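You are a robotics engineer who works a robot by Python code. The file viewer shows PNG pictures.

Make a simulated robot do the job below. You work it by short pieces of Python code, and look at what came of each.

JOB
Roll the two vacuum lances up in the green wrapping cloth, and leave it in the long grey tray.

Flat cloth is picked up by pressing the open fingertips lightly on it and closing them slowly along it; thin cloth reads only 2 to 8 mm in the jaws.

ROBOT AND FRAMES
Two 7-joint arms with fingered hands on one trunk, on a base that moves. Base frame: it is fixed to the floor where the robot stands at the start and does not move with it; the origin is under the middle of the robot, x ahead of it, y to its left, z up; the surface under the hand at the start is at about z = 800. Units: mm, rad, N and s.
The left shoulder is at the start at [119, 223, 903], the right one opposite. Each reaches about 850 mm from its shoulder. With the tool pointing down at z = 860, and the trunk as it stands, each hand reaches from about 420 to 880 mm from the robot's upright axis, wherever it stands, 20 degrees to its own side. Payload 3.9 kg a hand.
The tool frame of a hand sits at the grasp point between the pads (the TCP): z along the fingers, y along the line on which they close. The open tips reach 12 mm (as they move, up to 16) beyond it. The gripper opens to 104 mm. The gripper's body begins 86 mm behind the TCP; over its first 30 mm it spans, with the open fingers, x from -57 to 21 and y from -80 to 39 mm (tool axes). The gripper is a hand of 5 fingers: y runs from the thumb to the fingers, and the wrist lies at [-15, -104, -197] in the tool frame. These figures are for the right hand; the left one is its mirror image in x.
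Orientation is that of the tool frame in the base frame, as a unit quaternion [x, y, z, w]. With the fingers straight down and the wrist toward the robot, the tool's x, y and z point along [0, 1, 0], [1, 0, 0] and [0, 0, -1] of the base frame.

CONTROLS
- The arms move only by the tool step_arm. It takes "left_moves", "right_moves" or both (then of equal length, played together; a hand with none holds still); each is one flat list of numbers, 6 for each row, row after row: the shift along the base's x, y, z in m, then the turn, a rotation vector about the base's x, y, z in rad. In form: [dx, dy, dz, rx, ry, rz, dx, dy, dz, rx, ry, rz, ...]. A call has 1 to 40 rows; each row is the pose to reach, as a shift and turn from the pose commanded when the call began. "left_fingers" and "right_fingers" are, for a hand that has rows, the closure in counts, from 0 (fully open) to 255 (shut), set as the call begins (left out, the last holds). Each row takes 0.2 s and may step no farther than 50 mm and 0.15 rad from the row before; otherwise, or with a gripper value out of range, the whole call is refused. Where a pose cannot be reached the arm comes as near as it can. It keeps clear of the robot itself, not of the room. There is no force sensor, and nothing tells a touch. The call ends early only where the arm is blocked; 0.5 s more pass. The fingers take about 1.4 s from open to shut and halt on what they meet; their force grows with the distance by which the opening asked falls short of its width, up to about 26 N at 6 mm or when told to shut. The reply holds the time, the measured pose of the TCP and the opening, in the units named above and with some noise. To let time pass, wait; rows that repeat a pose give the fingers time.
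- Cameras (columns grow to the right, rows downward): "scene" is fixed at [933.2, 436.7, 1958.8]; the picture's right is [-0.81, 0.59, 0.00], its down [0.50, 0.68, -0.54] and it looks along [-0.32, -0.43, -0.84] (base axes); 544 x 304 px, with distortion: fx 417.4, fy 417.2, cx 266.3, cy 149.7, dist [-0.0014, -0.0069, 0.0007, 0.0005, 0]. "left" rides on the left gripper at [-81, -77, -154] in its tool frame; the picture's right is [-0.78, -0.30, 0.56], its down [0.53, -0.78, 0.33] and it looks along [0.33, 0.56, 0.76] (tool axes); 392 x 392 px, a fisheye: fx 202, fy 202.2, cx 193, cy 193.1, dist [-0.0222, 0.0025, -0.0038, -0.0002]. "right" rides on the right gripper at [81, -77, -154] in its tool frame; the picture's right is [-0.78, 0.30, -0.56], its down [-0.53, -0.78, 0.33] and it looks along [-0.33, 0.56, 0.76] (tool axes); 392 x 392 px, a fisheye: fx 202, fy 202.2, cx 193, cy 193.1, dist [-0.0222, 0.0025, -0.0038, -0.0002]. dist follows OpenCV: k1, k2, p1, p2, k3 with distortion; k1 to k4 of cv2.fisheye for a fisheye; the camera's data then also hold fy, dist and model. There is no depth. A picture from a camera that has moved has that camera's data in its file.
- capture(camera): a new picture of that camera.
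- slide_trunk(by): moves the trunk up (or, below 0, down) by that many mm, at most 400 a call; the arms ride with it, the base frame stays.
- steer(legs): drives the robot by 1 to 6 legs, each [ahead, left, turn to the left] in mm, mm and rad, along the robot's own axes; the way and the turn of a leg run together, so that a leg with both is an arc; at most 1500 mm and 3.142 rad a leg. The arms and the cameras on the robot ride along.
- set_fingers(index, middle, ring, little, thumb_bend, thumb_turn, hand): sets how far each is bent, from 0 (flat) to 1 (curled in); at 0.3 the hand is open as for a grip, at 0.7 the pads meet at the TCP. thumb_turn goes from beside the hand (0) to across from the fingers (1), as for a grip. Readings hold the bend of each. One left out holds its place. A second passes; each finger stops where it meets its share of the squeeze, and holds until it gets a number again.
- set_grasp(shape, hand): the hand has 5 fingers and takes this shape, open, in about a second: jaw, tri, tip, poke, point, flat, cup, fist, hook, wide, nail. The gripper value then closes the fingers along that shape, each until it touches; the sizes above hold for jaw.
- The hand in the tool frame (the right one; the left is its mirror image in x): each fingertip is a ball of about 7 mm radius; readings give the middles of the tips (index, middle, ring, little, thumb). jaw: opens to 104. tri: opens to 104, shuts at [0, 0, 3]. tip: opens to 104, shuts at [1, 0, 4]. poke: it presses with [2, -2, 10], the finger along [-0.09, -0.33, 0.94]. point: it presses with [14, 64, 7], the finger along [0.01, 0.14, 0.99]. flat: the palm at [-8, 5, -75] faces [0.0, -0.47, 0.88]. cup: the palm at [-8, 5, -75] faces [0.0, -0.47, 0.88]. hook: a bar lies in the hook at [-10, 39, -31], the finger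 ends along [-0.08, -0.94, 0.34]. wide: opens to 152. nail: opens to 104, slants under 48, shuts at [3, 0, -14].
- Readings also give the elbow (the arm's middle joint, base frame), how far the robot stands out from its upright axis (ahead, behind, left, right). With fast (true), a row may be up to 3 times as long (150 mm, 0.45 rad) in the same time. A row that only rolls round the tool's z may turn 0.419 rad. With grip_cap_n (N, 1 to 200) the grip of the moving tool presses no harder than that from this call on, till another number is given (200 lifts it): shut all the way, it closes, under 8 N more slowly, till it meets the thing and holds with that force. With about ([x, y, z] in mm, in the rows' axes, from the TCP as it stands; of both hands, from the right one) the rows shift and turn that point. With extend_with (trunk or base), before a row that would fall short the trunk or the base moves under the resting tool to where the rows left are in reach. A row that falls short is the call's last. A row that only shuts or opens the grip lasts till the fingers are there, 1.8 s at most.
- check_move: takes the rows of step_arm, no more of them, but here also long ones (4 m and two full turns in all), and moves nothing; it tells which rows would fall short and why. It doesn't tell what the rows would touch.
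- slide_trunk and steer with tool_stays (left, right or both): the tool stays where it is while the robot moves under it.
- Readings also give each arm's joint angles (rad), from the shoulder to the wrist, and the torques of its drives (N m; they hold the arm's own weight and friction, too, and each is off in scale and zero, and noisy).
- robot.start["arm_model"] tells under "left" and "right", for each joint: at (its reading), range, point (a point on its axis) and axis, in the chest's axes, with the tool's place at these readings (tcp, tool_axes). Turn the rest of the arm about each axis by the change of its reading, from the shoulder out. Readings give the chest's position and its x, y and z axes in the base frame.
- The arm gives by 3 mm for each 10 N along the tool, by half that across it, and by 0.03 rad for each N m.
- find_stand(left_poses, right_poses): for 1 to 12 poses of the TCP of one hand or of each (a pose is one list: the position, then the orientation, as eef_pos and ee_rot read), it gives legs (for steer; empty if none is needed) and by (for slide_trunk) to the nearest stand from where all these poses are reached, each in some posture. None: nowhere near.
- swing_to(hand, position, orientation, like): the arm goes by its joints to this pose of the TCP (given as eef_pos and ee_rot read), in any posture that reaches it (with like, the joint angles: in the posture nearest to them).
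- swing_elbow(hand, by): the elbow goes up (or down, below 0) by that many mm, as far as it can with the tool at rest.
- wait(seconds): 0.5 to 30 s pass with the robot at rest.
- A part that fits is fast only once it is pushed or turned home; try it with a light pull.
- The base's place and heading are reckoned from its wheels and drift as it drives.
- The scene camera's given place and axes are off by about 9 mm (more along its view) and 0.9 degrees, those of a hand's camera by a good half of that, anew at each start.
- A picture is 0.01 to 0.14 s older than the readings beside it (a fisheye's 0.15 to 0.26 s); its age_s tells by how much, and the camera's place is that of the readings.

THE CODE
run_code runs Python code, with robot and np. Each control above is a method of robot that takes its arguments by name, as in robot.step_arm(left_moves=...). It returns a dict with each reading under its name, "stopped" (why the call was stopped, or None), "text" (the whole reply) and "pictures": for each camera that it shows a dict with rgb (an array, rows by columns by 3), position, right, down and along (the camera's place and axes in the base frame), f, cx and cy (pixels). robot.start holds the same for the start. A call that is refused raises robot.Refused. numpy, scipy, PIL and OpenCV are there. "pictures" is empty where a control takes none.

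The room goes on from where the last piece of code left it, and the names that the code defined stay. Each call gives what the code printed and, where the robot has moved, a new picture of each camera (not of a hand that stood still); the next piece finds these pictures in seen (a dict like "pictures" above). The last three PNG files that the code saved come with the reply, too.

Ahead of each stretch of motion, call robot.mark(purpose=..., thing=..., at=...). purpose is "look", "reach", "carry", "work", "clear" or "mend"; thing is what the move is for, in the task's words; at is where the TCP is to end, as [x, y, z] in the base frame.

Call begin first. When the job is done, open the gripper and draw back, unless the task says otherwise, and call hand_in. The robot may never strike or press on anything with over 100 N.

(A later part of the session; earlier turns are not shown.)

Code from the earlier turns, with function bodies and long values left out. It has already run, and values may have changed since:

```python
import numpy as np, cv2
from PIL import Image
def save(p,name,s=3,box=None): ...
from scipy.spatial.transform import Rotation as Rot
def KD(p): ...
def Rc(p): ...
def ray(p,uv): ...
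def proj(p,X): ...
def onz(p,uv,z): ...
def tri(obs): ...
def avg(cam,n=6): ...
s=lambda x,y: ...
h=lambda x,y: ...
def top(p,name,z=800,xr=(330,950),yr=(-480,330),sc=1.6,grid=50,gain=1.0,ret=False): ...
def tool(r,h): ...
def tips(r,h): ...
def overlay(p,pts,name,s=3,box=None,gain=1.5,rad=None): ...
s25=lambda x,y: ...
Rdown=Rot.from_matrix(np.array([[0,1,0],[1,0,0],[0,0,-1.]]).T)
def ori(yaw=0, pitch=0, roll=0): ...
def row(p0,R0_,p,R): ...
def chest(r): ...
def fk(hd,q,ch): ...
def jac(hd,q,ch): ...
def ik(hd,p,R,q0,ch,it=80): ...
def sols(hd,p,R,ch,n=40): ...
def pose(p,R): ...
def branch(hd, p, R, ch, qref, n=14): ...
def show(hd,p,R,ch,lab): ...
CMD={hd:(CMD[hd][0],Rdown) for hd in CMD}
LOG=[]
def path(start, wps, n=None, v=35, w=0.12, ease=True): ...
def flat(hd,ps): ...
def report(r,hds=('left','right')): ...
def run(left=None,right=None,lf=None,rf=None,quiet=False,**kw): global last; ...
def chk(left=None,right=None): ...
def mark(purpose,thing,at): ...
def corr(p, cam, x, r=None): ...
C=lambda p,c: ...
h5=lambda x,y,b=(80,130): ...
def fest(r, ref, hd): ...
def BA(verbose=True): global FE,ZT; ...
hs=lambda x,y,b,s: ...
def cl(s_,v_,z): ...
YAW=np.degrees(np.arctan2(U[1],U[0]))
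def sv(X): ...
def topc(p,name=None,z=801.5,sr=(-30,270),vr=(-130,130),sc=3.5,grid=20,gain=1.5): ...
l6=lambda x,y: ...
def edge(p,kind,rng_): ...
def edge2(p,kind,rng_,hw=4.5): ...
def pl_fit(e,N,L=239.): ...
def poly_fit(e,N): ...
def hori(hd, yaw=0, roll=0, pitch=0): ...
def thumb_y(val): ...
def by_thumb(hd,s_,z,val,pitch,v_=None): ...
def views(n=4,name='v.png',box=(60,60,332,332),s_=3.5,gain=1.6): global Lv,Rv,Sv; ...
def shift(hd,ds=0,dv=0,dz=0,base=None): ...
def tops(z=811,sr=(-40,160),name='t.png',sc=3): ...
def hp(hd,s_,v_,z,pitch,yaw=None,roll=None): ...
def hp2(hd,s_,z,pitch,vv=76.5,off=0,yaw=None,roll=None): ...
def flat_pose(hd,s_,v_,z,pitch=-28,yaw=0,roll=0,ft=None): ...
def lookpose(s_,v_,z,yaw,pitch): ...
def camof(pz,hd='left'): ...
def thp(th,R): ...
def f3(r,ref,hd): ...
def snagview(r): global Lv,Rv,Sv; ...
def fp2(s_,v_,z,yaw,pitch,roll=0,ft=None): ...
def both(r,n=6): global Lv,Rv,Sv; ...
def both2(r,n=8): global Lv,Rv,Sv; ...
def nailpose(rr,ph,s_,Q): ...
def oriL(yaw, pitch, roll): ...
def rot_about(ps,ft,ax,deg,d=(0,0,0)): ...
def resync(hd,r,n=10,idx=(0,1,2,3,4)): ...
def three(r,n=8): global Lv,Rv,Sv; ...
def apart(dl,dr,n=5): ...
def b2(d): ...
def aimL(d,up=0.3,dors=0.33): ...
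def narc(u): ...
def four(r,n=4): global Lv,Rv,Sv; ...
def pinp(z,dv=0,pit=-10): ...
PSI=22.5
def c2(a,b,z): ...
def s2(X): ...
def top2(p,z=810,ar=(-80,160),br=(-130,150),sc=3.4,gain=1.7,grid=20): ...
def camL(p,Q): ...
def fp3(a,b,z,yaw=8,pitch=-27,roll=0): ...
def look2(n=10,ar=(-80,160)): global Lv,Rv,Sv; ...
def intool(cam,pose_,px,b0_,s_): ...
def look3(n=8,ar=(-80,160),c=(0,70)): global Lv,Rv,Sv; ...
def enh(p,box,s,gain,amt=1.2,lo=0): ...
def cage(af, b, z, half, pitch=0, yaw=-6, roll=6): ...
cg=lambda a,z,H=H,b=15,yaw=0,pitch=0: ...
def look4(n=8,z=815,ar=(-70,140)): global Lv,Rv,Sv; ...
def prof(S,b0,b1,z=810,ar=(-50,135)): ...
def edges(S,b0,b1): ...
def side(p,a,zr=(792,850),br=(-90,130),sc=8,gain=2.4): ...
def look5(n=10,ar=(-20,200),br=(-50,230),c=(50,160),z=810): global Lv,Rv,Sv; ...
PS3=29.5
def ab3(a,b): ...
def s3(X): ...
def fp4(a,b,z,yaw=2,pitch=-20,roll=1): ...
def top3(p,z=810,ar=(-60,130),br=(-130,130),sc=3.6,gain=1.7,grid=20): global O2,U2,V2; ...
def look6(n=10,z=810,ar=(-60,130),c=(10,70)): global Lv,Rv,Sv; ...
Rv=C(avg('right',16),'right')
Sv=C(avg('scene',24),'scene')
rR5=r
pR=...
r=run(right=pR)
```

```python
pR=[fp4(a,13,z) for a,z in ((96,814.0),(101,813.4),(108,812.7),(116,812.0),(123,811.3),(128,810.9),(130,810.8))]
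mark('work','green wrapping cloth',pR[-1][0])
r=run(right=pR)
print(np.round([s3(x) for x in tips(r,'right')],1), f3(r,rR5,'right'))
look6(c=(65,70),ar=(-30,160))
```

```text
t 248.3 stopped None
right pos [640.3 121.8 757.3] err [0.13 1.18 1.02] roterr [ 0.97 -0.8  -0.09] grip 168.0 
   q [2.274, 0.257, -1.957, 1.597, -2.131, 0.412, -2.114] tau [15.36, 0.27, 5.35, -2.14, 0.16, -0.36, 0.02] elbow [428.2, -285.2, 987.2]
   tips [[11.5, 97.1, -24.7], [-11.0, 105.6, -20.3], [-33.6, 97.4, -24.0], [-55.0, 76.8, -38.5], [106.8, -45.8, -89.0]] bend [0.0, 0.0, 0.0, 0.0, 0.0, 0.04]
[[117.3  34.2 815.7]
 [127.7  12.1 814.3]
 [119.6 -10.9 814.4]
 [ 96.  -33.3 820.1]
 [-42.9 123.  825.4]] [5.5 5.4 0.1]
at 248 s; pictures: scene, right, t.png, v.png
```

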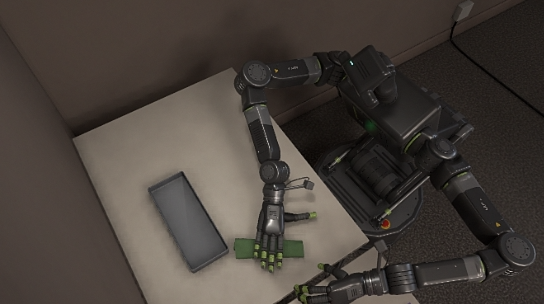

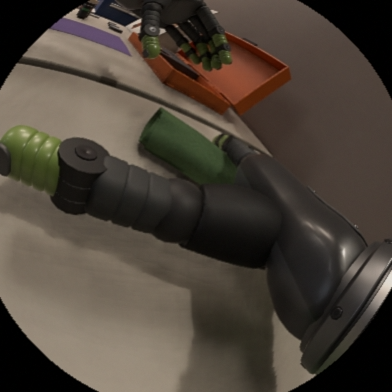

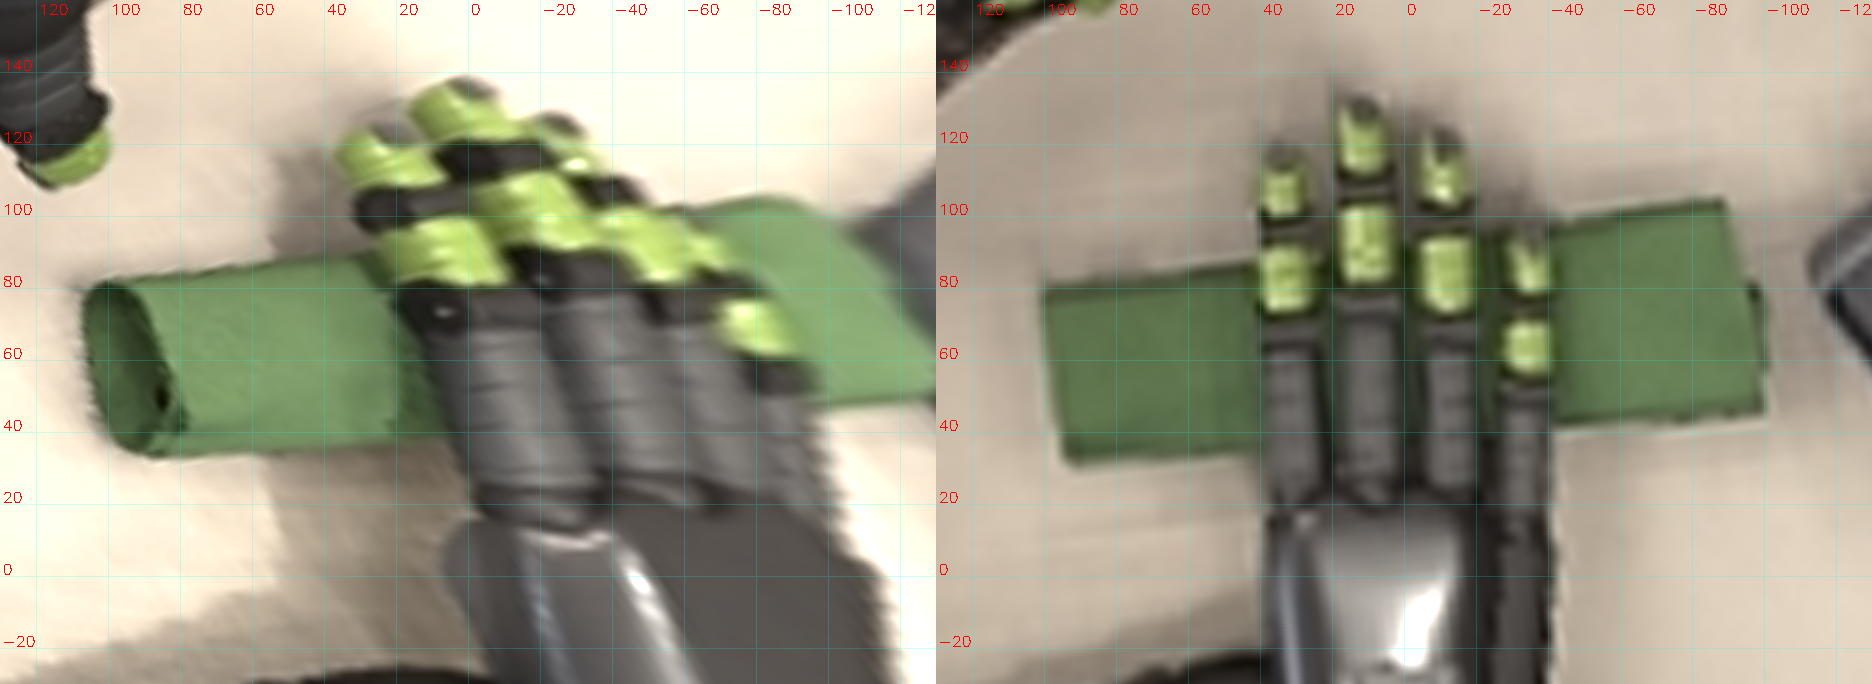

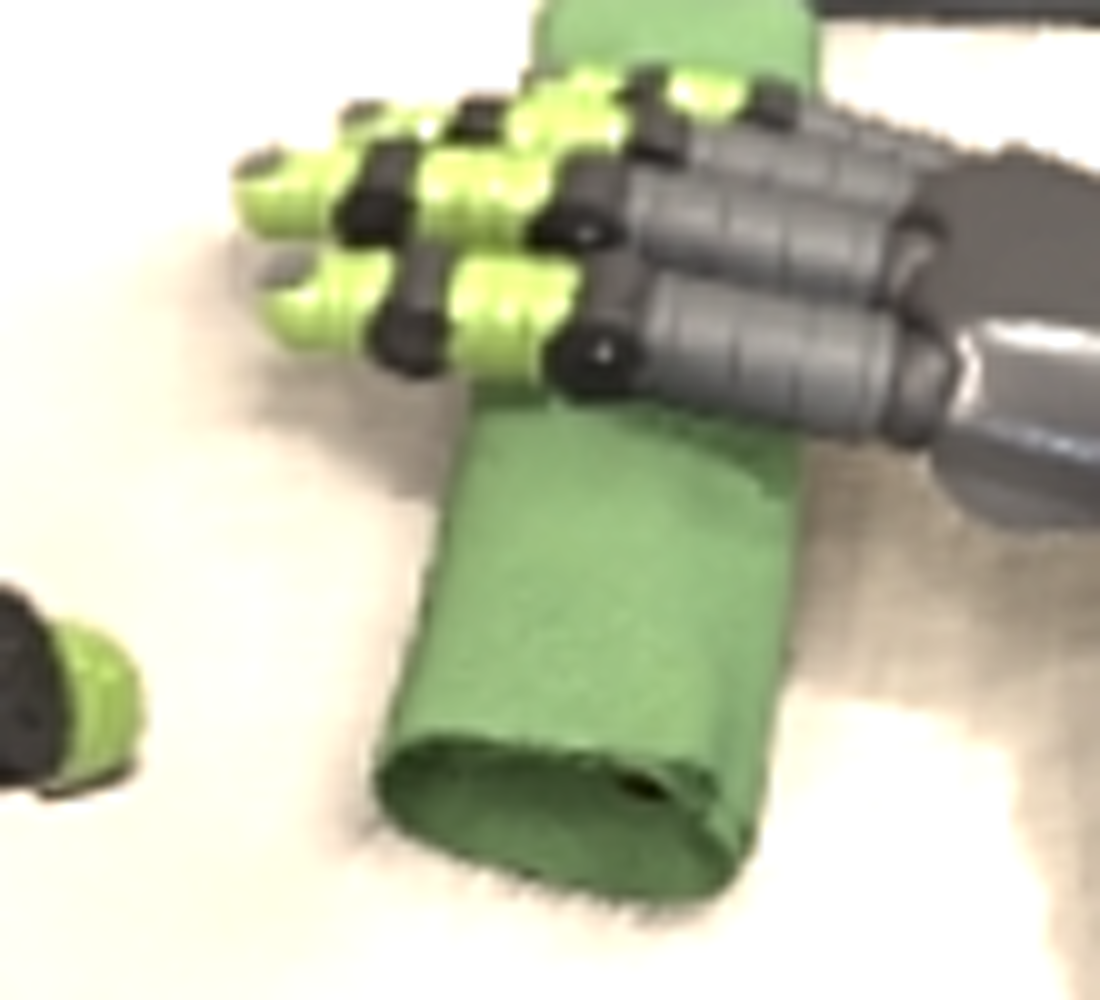

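```python
def jaw3(a,b,z,yaw=6,pitch=-4,roll=0):
    e=ab3(a,b)
    R=Rot.from_euler('z',YAW+PSI+PS3+yaw,degrees=True)*Rot.from_euler('y',pitch,degrees=True)*Rot.from_euler('x',roll,degrees=True)*Rdown
    return (c2(e[0],e[1],z),R)
def jawT(s,v,z,pitch=-18,yaw=0,roll=0):
    R=Rot.from_euler('z',YAW+yaw,degrees=True)*Rot.from_euler('y',pitch,degrees=True)*Rot.from_euler('x',roll,degrees=True)*Rdown
    return (cl(s,v,z),R)
print([np.round(sv(np.array([x,y,827.])),1) for x,y in ((745,-222),(770,67),(882,59),(859,-234),(814,-82))])
g=jaw3(67,-3,815.5); print(np.round(g[0],1), np.round(g[1].apply([0,0,1]),2),np.round(g[1].apply([0,1,0]),2))
sc_,vc_=sv(np.array([814,-82,803.]))[:2]
for p in (-8,-14,-20):
    print(p); t=chk(right=[jaw3(67,-3,875),g,jaw3(67,-3,880),jawT(sc_+25,vc_,870,p),jawT(sc_,vc_,820,p)])
```

```text
[array([ 320.6, -170.6,  827. ]), array([321.9, 119.5, 827. ]), array([434.2, 120.7, 827. ]), array([ 435.2, -173.2,  827. ]), array([377.9, -25.4, 827. ])]
[678.4 128.5 815.5] [ 0.04  0.06 -1.  ] [0.6  0.8  0.07]
-8
right hand would fall short: row 1, 2, 3 (row 1: joint 7 at its end (1 is at the shoulder); short by 15.0 mm and 0.035 rad; another posture of the arm reaches the last pose; with extend_with the robot looks for a place from which the rows are in reach)
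right fingertips at the last pose, as now bent (base frame): [[907.0, -77.0, 858.0], [914.0, -101.0, 855.0], [904.0, -122.0, 857.0], [879.0, -142.0, 868.0], [764.0, 30.0, 902.0]]
-14
right hand would fall short: row 1, 2, 3 (row 1: joint 7 at its end (1 is at the shoulder); short by 15.0 mm and 0.035 rad; another posture of the arm reaches the last pose; with extend_with the robot looks for a place from which the rows are in reach)
right fingertips at the last pose, as now bent (base frame): [[902.0, -77.0, 868.0], [910.0, -100.0, 865.0], [900.0, -122.0, 867.0], [874.0, -142.0, 875.0], [756.0, 31.0, 895.0]]
-20
right hand would fall short: row 1, 2, 3 (row 1: joint 7 at its end (1 is at the shoulder); short by 15.0 mm and 0.035 rad; another posture of the arm reaches the last pose; with extend_with the robot looks for a place from which the rows are in reach)
right fingertips at the last pose, as now bent (base frame): [[897.0, -76.0, 877.0], [905.0, -100.0, 875.0], [894.0, -121.0, 876.0], [868.0, -141.0, 881.0], [748.0, 31.0, 887.0]]
at 248 s; pictures: scene
```

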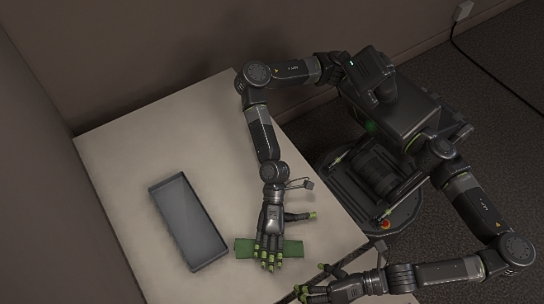

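```python
m=robot.start['arm_model']['right']
print(m.keys() if isinstance(m,dict) else m)
try:
    for j in m['joints']: print(j['range'])
except Exception as e: print(m)
print(r['right_joint angles'])
for yaw in (6,0,-6):
  for p in (-4,-8,-12,-16):
    for z in (875,816):
        t=robot.check_move(right_moves=flat('right',[jaw3(67,-3,875,yaw,p),jaw3(67,-3,z,yaw,p)]))['text']
        print(yaw,p,z,t.split('\n')[0][:130])
```

```text
dict_keys(['at', 'range', 'point', 'axis', 'slides', 'tcp', 'tool_axes'])
{'at': [2.89306, 1.18159, -1.33937, 1.81549, -1.33378, 2.01306, -2.44241], 'range': [[-1.15192, 2.96706], [-0.40143, 2.56563], [-2.56563, 2.56563], [0.03491, 2.51327], [-2.86234, 2.86234], [-2.00713, 2.00713], [-3.00197, 3.00197]], 'point': [[37.4, -152.1, 0.2], [37.3, -221.7, 0.3], [46.4, -312.5, 36.6], [67.4, -517.2, 139.8], [66.7, -476.9, 230.0], [61.5, -356.8, 396.9], [109.2, -357.0, 369.5]], 'axis': [[-0.0006, -1.0, 0.0014], [0.9699, -0.0009, -0.2434], [0.0918, -0.9248, 0.3693], [-0.9958, -0.0864, 0.0312], [-0.0253, 0.5837, 0.8116], [-0.3196, 0.7645, -0.5598], [0.8669, -0.0026, -0.4985]], 'slides': [False, False, False, False, False, False, False], 'tcp': [235.0, -342.5, 256.4], 'tool_axes': [[0.0016, 1.0, -0.0024], [0.9198, -0.0005, 0.3923], [0.3923, -0.0028, -0.9198]]}
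[2.274, 0.257, -1.957, 1.597, -2.131, 0.412, -2.114]
6 -4 875 right hand would fall short: row 1, 2 (row 1: joint 7 at its end (1 is at the shoulder); short by 15.0 mm and 0.035 rad; another p
6 -4 816 right hand would fall short: row 1, 2 (row 1: joint 7 at its end (1 is at the shoulder); short by 15.0 mm and 0.035 rad; another p
6 -8 875 every row is in reach
6 -8 816 right hand would fall short: row 1 (row 1: joint 7 at its end (1 is at the shoulder); short by 5.0 mm and 0.017 rad; another postu
6 -12 875 every row is in reach
6 -12 816 every row is in reach
6 -16 875 every row is in reach
6 -16 816 every row is in reach
0 -4 875 every row is in reach
0 -4 816 every row is in reach
0 -8 875 every row is in reach
0 -8 816 every row is in reach
0 -12 875 every row is in reach
0 -12 816 every row is in reach
0 -16 875 every row is in reach
0 -16 816 every row is in reach
-6 -4 875 every row is in reach
-6 -4 816 every row is in reach
-6 -8 875 every row is in reach
-6 -8 816 every row is in reach
-6 -12 875 every row is in reach
-6 -12 816 every row is in reach
-6 -16 875 every row is in reach
-6 -16 816 every row is in reach
at 248 s; pictures: scene
```

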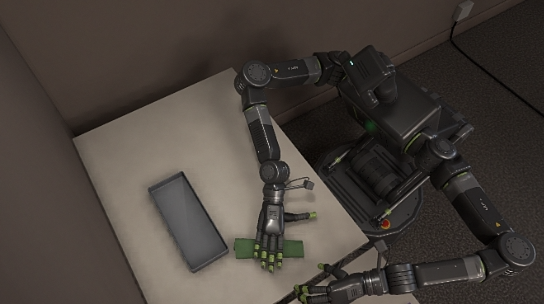

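```python
ch=chest(r); q0=r['right_joint angles']
for yaw,p,ro in ((0,-4,0),(0,-6,0),(-3,-5,0),(0,-5,4),(0,-5,-4),(3,-5,4),(3,-5,-4),(-6,-5,0)):
    out=[]
    q=np.array(q0)
    for g in path(CMD['right'],[jaw3(67,-3,875,yaw,p,ro)],n=10): q,e,_=ik('right',g[0],g[1],q,ch)
    qa=q.copy()
    for g in path(jaw3(67,-3,875,yaw,p,ro),[jaw3(67,-3,816,yaw,p,ro)],n=5): q,e,_=ik('right',g[0],g[1],q,ch)
    g=jaw3(67,-3,816,yaw,p,ro)
    print(yaw,p,ro,np.round(qa[4:],2),np.round(q[4:],2),round(e,1),'tips z',np.round([ (g[0]+g[1].apply(t))[2] for t in ([6,27,4],[-11,27,4],[-27,27,0],[0,-27,3])],1))
```

```text
0 -4 0 [-1.14  0.9  -3.  ] [-1.21  0.78 -2.92] 0.0 tips z [813.9 813.9 817.9 811.1]
0 -6 0 [-1.17  0.86 -2.96] [-1.24  0.73 -2.89] 0.0 tips z [814.8 814.8 818.8 810.2]
-3 -5 0 [-1.19  0.87 -2.89] [-1.27  0.75 -2.81] 0.0 tips z [814.4 814.4 818.4 810.7]
0 -5 4 [-1.18  0.93 -3.  ] [-1.24  0.81 -2.94] 0.0 tips z [814.8 813.6 816.5 810.7]
0 -5 -4 [-1.21  0.87 -2.94] [-1.29  0.74 -2.85] 0.0 tips z [814.  815.1 820.2 810.7]
3 -5 4 [-1.69  1.2  -3.  ] [-1.59  1.04 -2.99] 0.0 tips z [814.8 813.6 816.5 810.7]
3 -5 -4 [-1.28  0.92 -3.  ] [-1.36  0.8  -2.92] 0.0 tips z [814.  815.1 820.2 810.7]
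-6 -5 0 [-1.22  0.87 -2.81] [-1.3   0.75 -2.72] 0.0 tips z [814.4 814.4 818.4 810.7]
at 248 s; pictures: none, as the robot has not moved
```

```python
G=lambda z,a=68,b=-3: jaw3(a,b,z,-1,-5)
pR=path(CMD['right'],[fp4(129,13,830),G(868)],n=9)
t=chk(right=pR)
if t.startswith('every'):
    mark('reach','green wrapping cloth',G(816)[0])
    r=run(right=pR)
    r=robot.set_grasp(shape='jaw',hand='right'); LOG.append(r); report(r,['right']); rR6=r
    look6(c=(60,70),ar=(-30,160))
    Image.fromarray(np.hstack([top3(Rv,z=812,ar=(-30,160),gain=2.0),top3(Sv,z=812,gain=1.4,ar=(-30,160))])).save('b.png')
```

```text
every row is in reach
right fingertips at the last pose, as now bent (base frame): [[736.0, 206.0, 902.0], [759.0, 197.0, 897.0], [769.0, 176.0, 900.0], [770.0, 144.0, 912.0], [565.0, 165.0, 953.0]]
t 250.4 stopped None
right pos [678.6 130.8 866.5] err [-0.47  1.52 -1.5 ] roterr [ 1.19  0.05 -0.01] grip 168.0 
   q [2.409, 0.033, -1.822, 1.061, -1.218, 0.853, -2.915] tau [17.44, 1.78, 6.09, -3.29, -0.07, -0.98, -0.08] elbow [417.3, -211.9, 1037.3]
   tips [[11.5, 97.1, -24.7], [-11.0, 105.6, -20.3], [-33.6, 97.4, -24.0], [-55.3, 75.4, -36.1], [106.8, -45.8, -89.0]] bend [0.0, 0.0, 0.0, 0.01, 0.0, 0.04]
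t 251.3 stopped None
right pos [678.9 131.2 866.8] err [-0.17  1.92 -1.2 ] roterr [ 1.   -0.12 -0.02] grip 102.1 
   q [2.409, 0.031, -1.822, 1.061, -1.218, 0.852, -2.915] tau [18.01, 2.42, 5.95, -3.54, -0.13, -0.91, -0.09] elbow [417.3, -211.9, 1037.3]
   tips [[5.5, 58.8, 2.3], [-11.2, 61.9, 2.6], [-27.9, 62.8, -0.5], [-44.7, 57.2, -19.6], [9.1, -61.5, 0.5]] bend [0.3, 0.29, 0.28, 0.28, 0.21, 0.95]
at 251 s; pictures: scene, right, t.png, v.png, b.png
```

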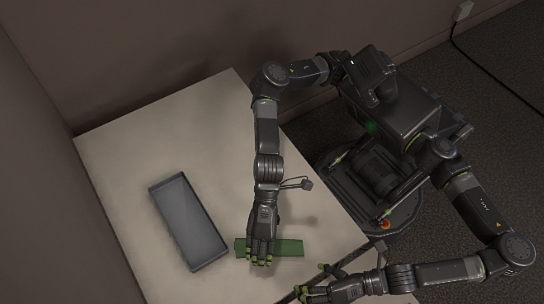

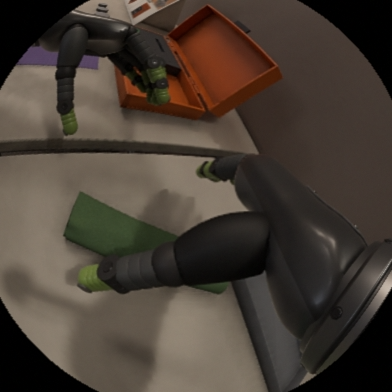

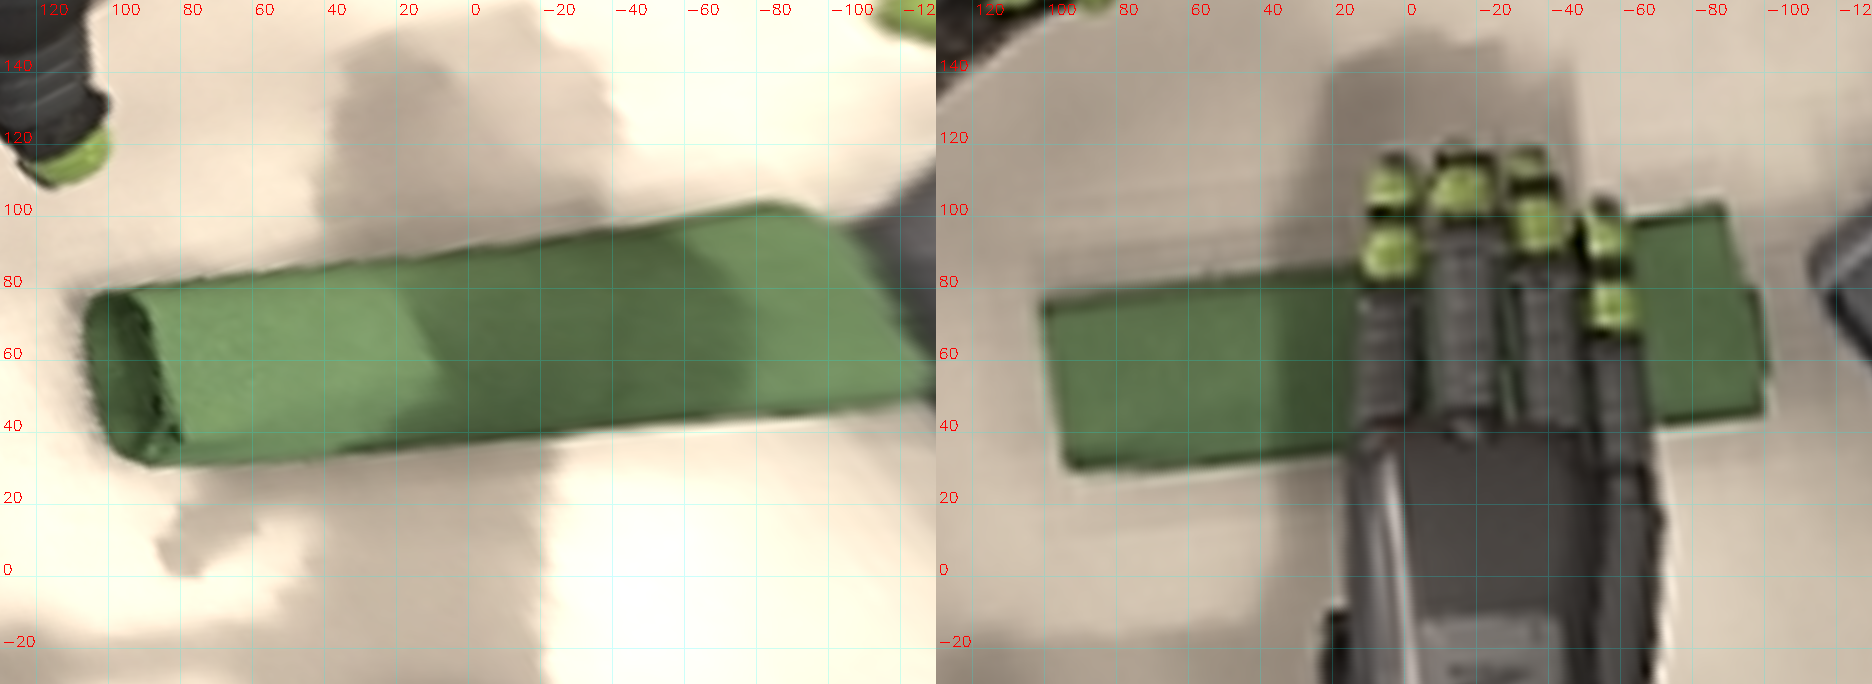

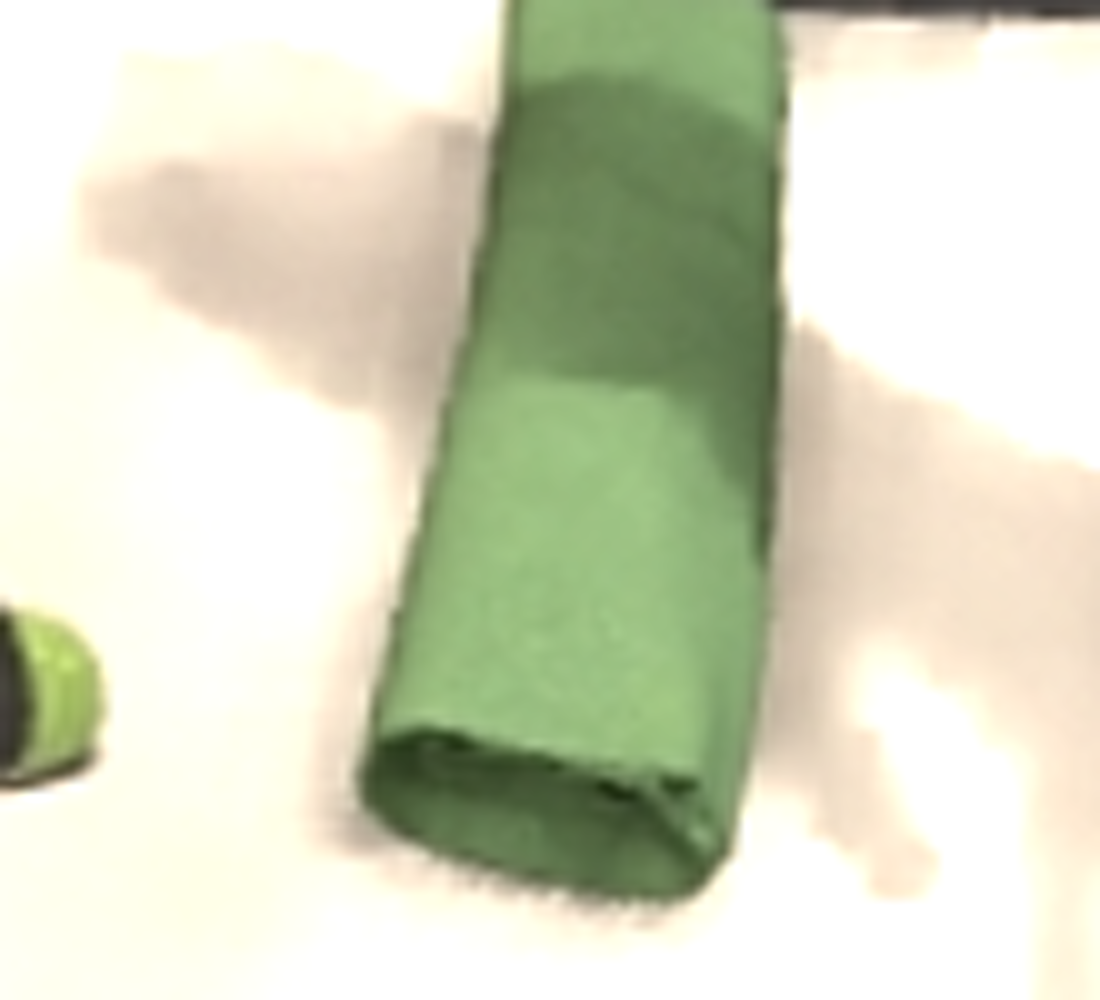

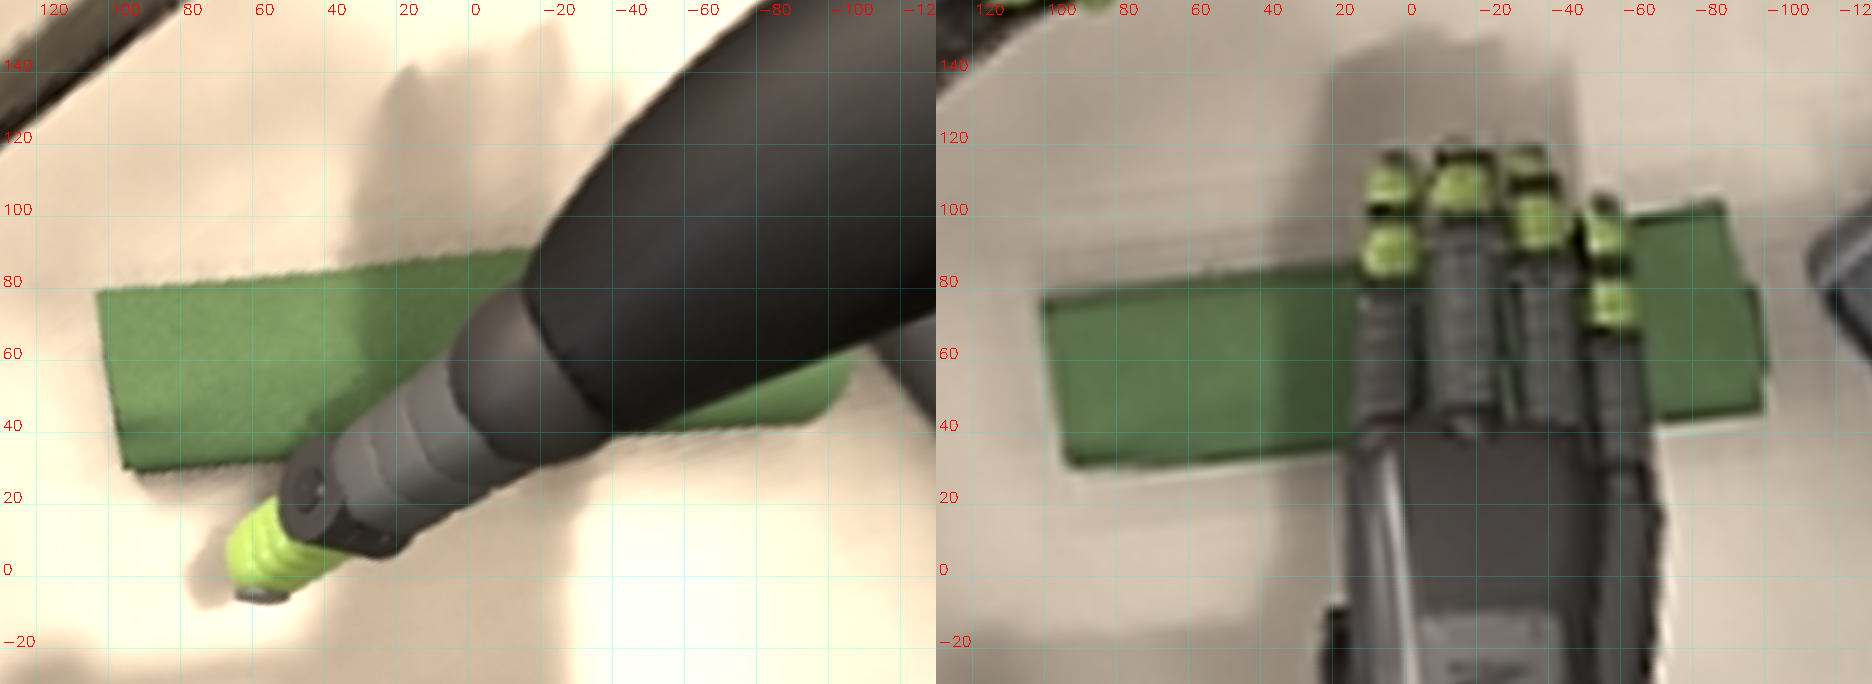

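```python
Gf=jaw3(64.5,-4,816.2,-1,-2.8)
pR=path(CMD['right'],[jaw3(65,-4,845,-1,-4),Gf],n=8)
t=chk(right=pR)
if t.startswith('every'):
    r=run(right=pR,rf=72)
    print(np.round([s3(x) for x in tips(r,'right')],1)); rR7=r
    look6(c=(60,40),ar=(-30,160))
    Image.fromarray(enh(Rv,(60,130,280,330),5,2.4)).save('b.png')
```

```text
every row is in reach
right fingertips at the last pose, as now bent (base frame): [[714.0, 174.0, 816.0], [728.0, 164.0, 816.0], [741.0, 153.0, 820.0], [750.0, 137.0, 838.0], [628.0, 89.0, 810.0]]
t 253.6 stopped None
right pos [677.9 127.5 814.7] err [ 0.47  1.47 -1.5 ] roterr [ 1.15 -0.32 -0.14] grip 74.5 
   q [2.346, 0.031, -1.869, 1.1, -1.272, 0.805, -2.876] tau [18.51, 2.07, 6.07, -2.68, -0.12, -0.9, -0.01] elbow [428.3, -212.7, 1016.2]
   tips [[6.4, 43.6, 3.9], [-11.2, 44.0, 3.9], [-27.7, 44.8, 0.0], [-42.6, 47.1, -13.4], [-1.0, -45.2, 3.3]] bend [0.41, 0.41, 0.41, 0.41, 0.41, 0.99]
[[109.8   2.2 813.8]
 [109.8 -15.4 813.7]
 [110.  -32.  817.4]
 [111.1 -47.  830.8]
 [ 21.   -3.4 808.4]]
at 254 s; pictures: scene, right, t.png, v.png, b.png
```

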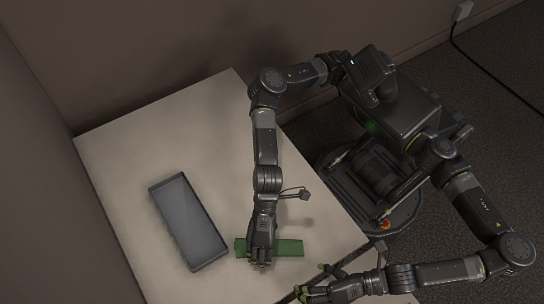

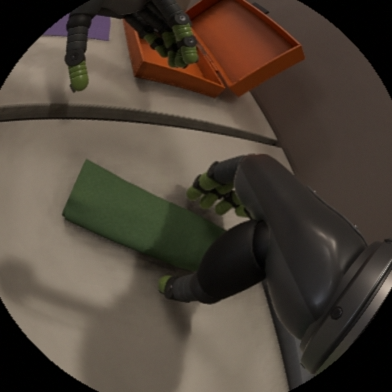

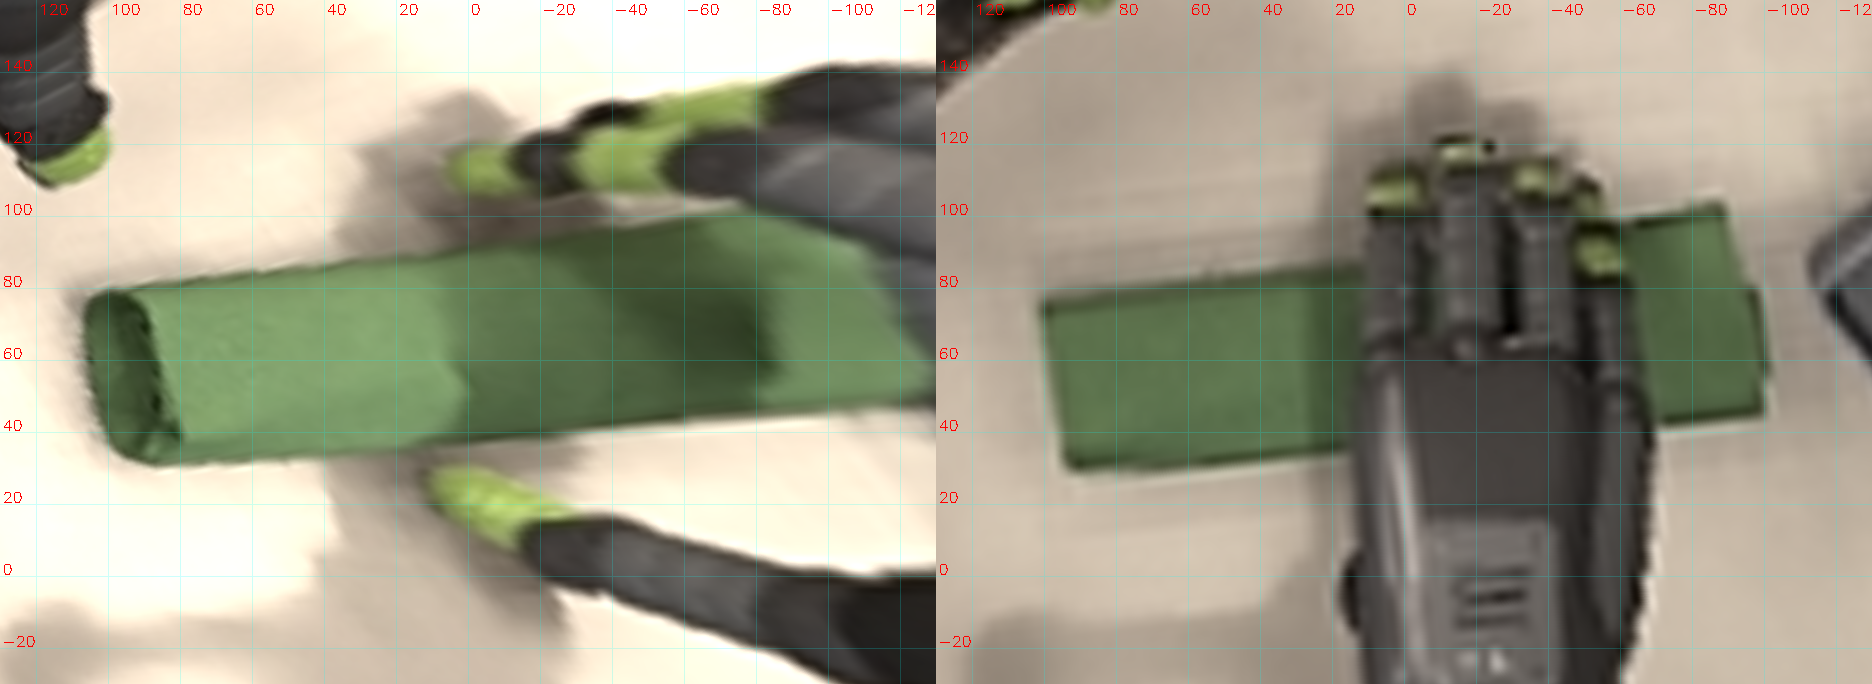

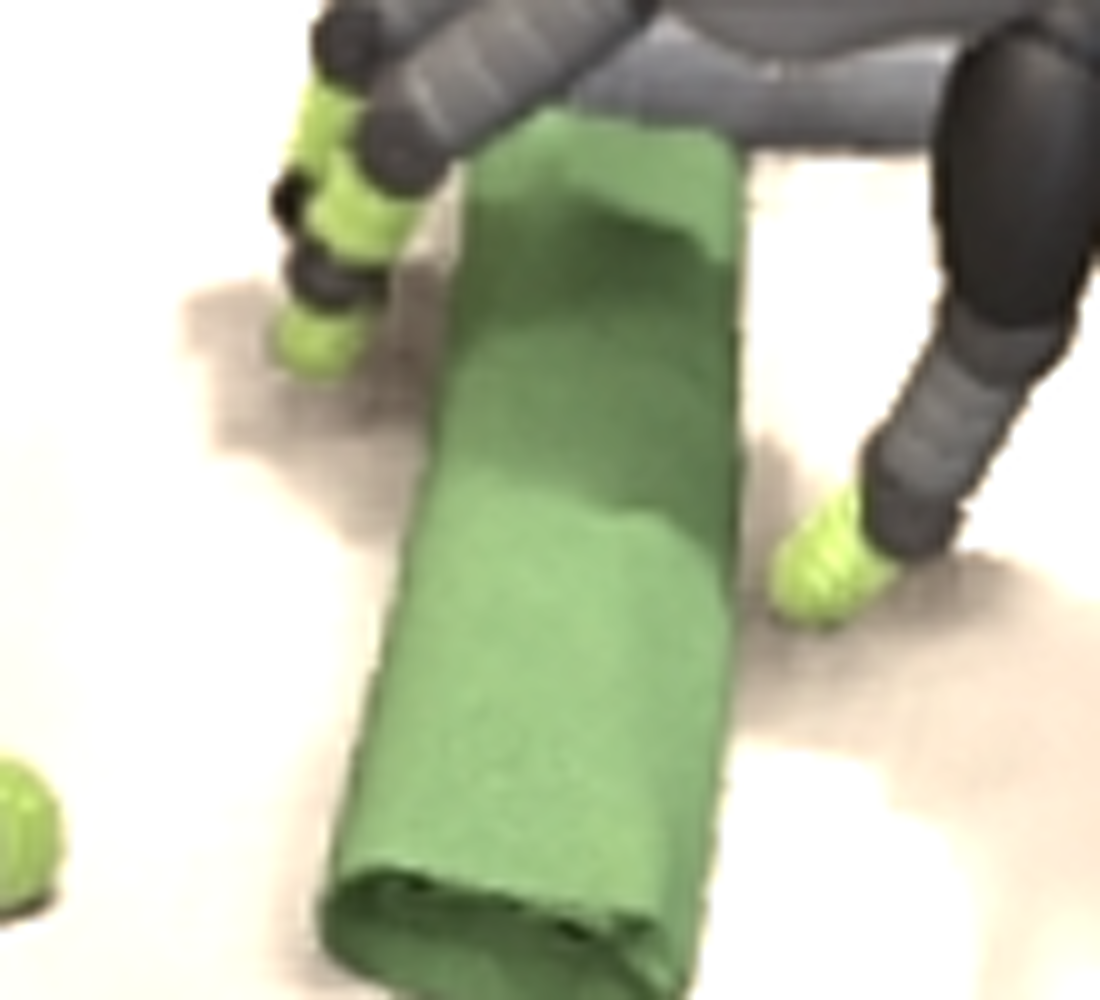

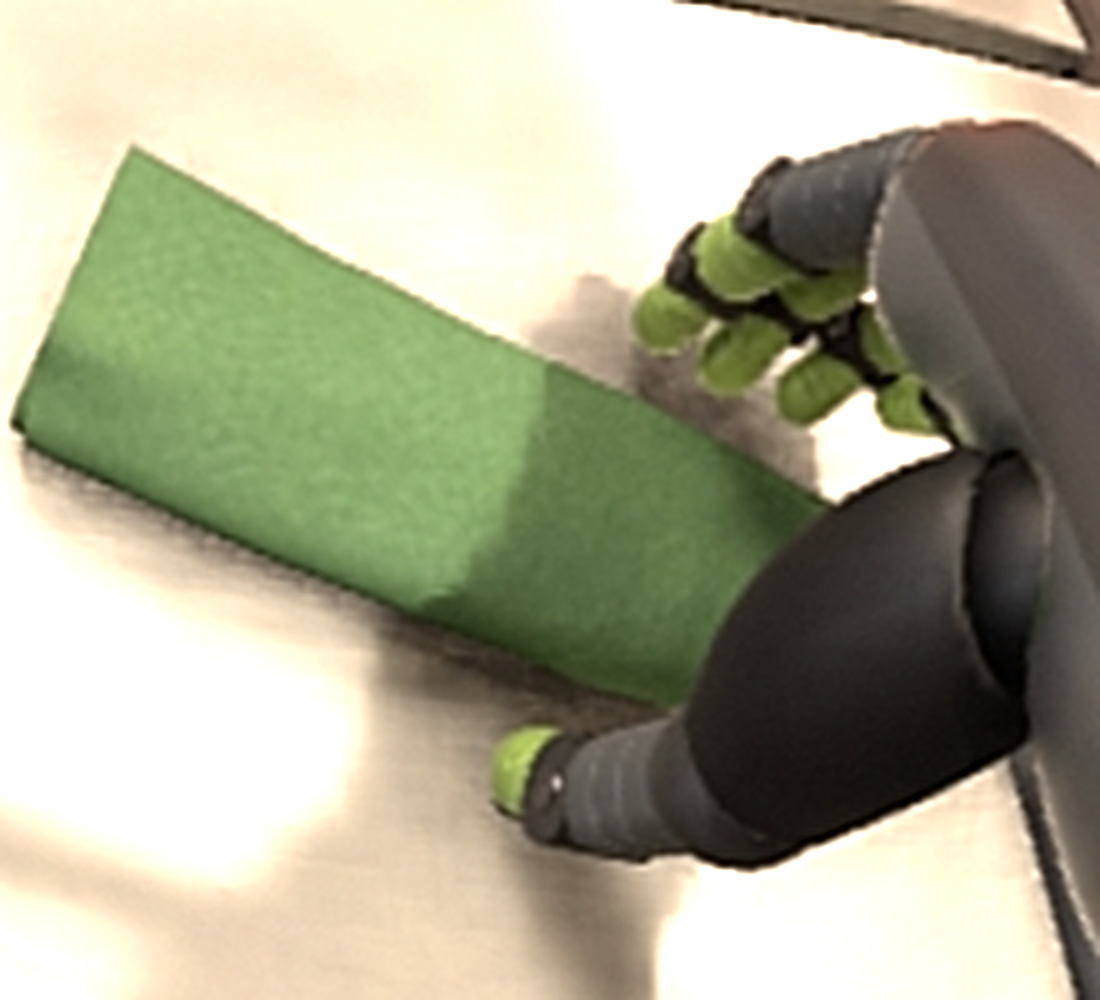

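```python
Gc=jaw3(64.5,-4,816.4,-1,-2.4)
mark('reach','green wrapping cloth',Gc[0])
r=run(right=[Gc],rf=255,grip_cap_n=7.5)
print(np.round([s3(x) for x in tips(r,'right')],1)); rR7=r
look6(c=(60,40),ar=(-30,160))
Image.fromarray(enh(Rv,(60,130,280,330),5,2.4)).save('b.png')
```

```text
t 254.3 stopped None
right pos [678.3 128.7 814.3] err [ 0.87  2.67 -2.1 ] roterr [ 0.99 -0.17 -0.25] grip 58.4 
   q [2.346, 0.024, -1.866, 1.089, -1.267, 0.819, -2.883] tau [18.63, 1.72, 5.71, -3.01, -0.17, -0.99, -0.03] elbow [426.6, -212.8, 1019.3]
   tips [[5.1, 34.8, 3.9], [-11.5, 36.1, 3.5], [-27.4, 35.3, -0.4], [-43.4, 31.8, -12.0], [0.0, -37.9, 2.9]] bend [0.49, 0.48, 0.49, 0.53, 0.47, 1.0]
[[102.1   1.5 812.4]
 [103.  -15.1 812.7]
 [101.7 -31.  816.4]
 [ 97.2 -47.  827.6]
 [ 29.4  -2.  809.3]]
at 256 s; pictures: scene, right, t.png, v.png, b.png
```

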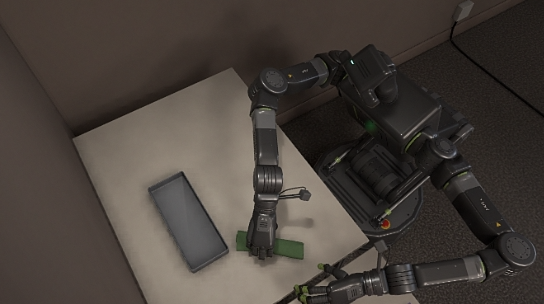

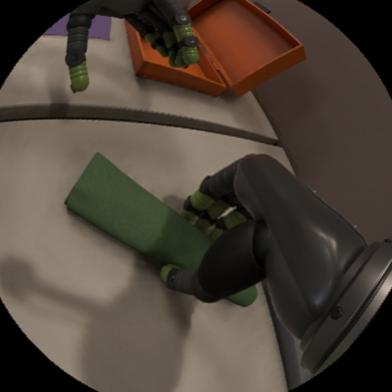

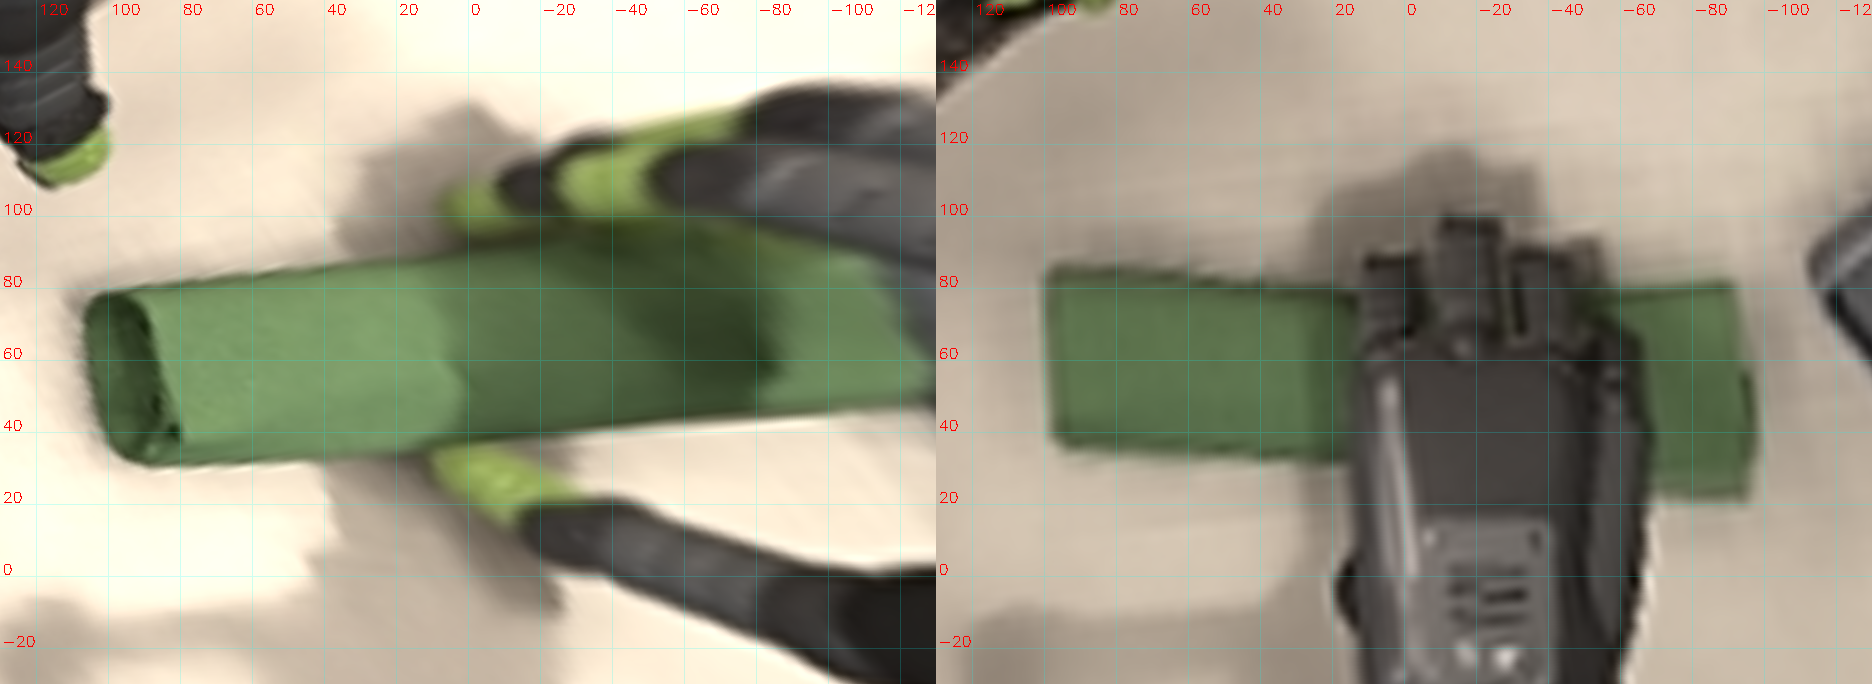

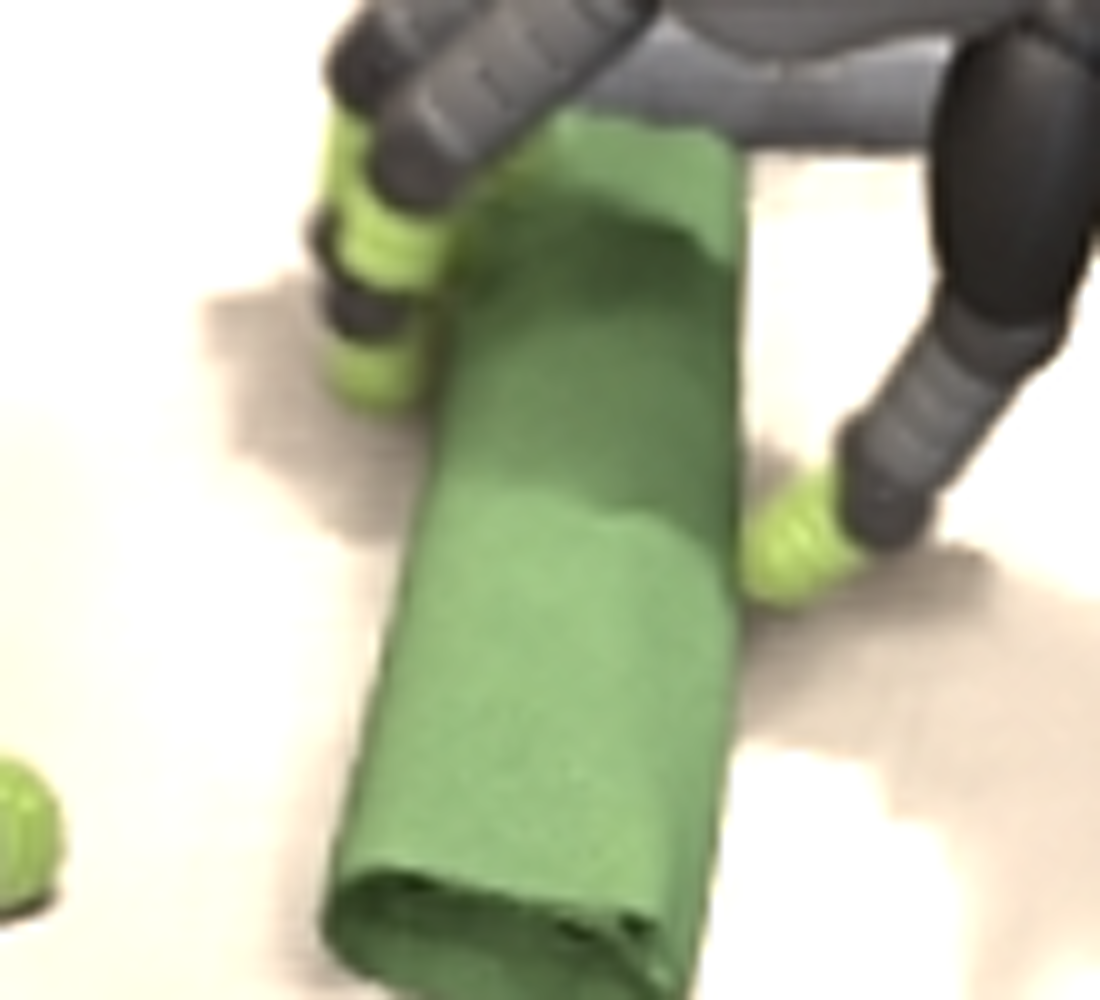

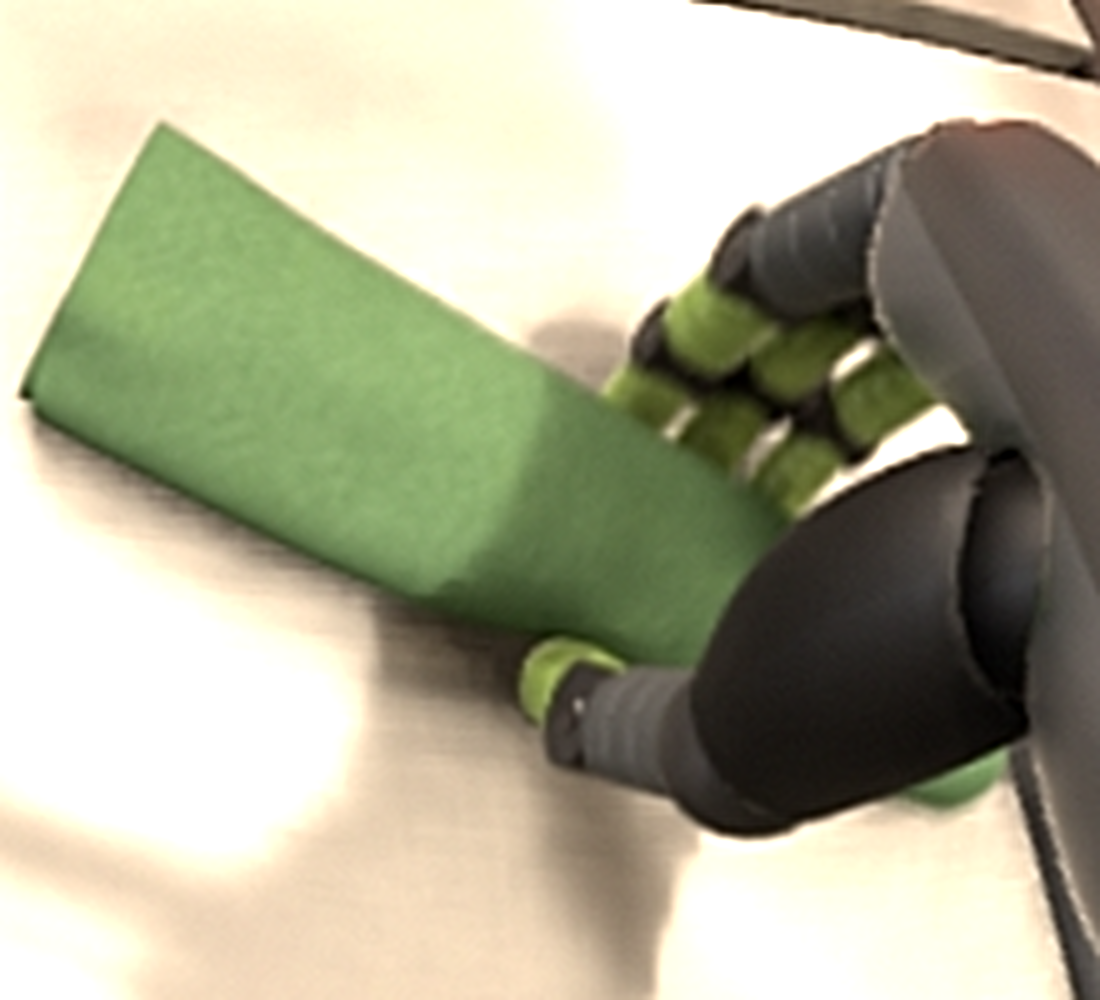

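```python
for i in range(3):
    q=robot.capture(camera='right')
    print(q.get('t'),q.get('right_grip_width'),q.get('right_bend'),q.get('right_fingertips'))
print(q['text'][:400])
look6(c=(60,40),ar=(-30,160))
Image.fromarray(enh(Rv,(60,130,280,330),5,2.4)).save('b.png')
```

```text
None None None None
None None None None
None None None None
taken
at 256 s; pictures: t.png, v.png, b.png
```

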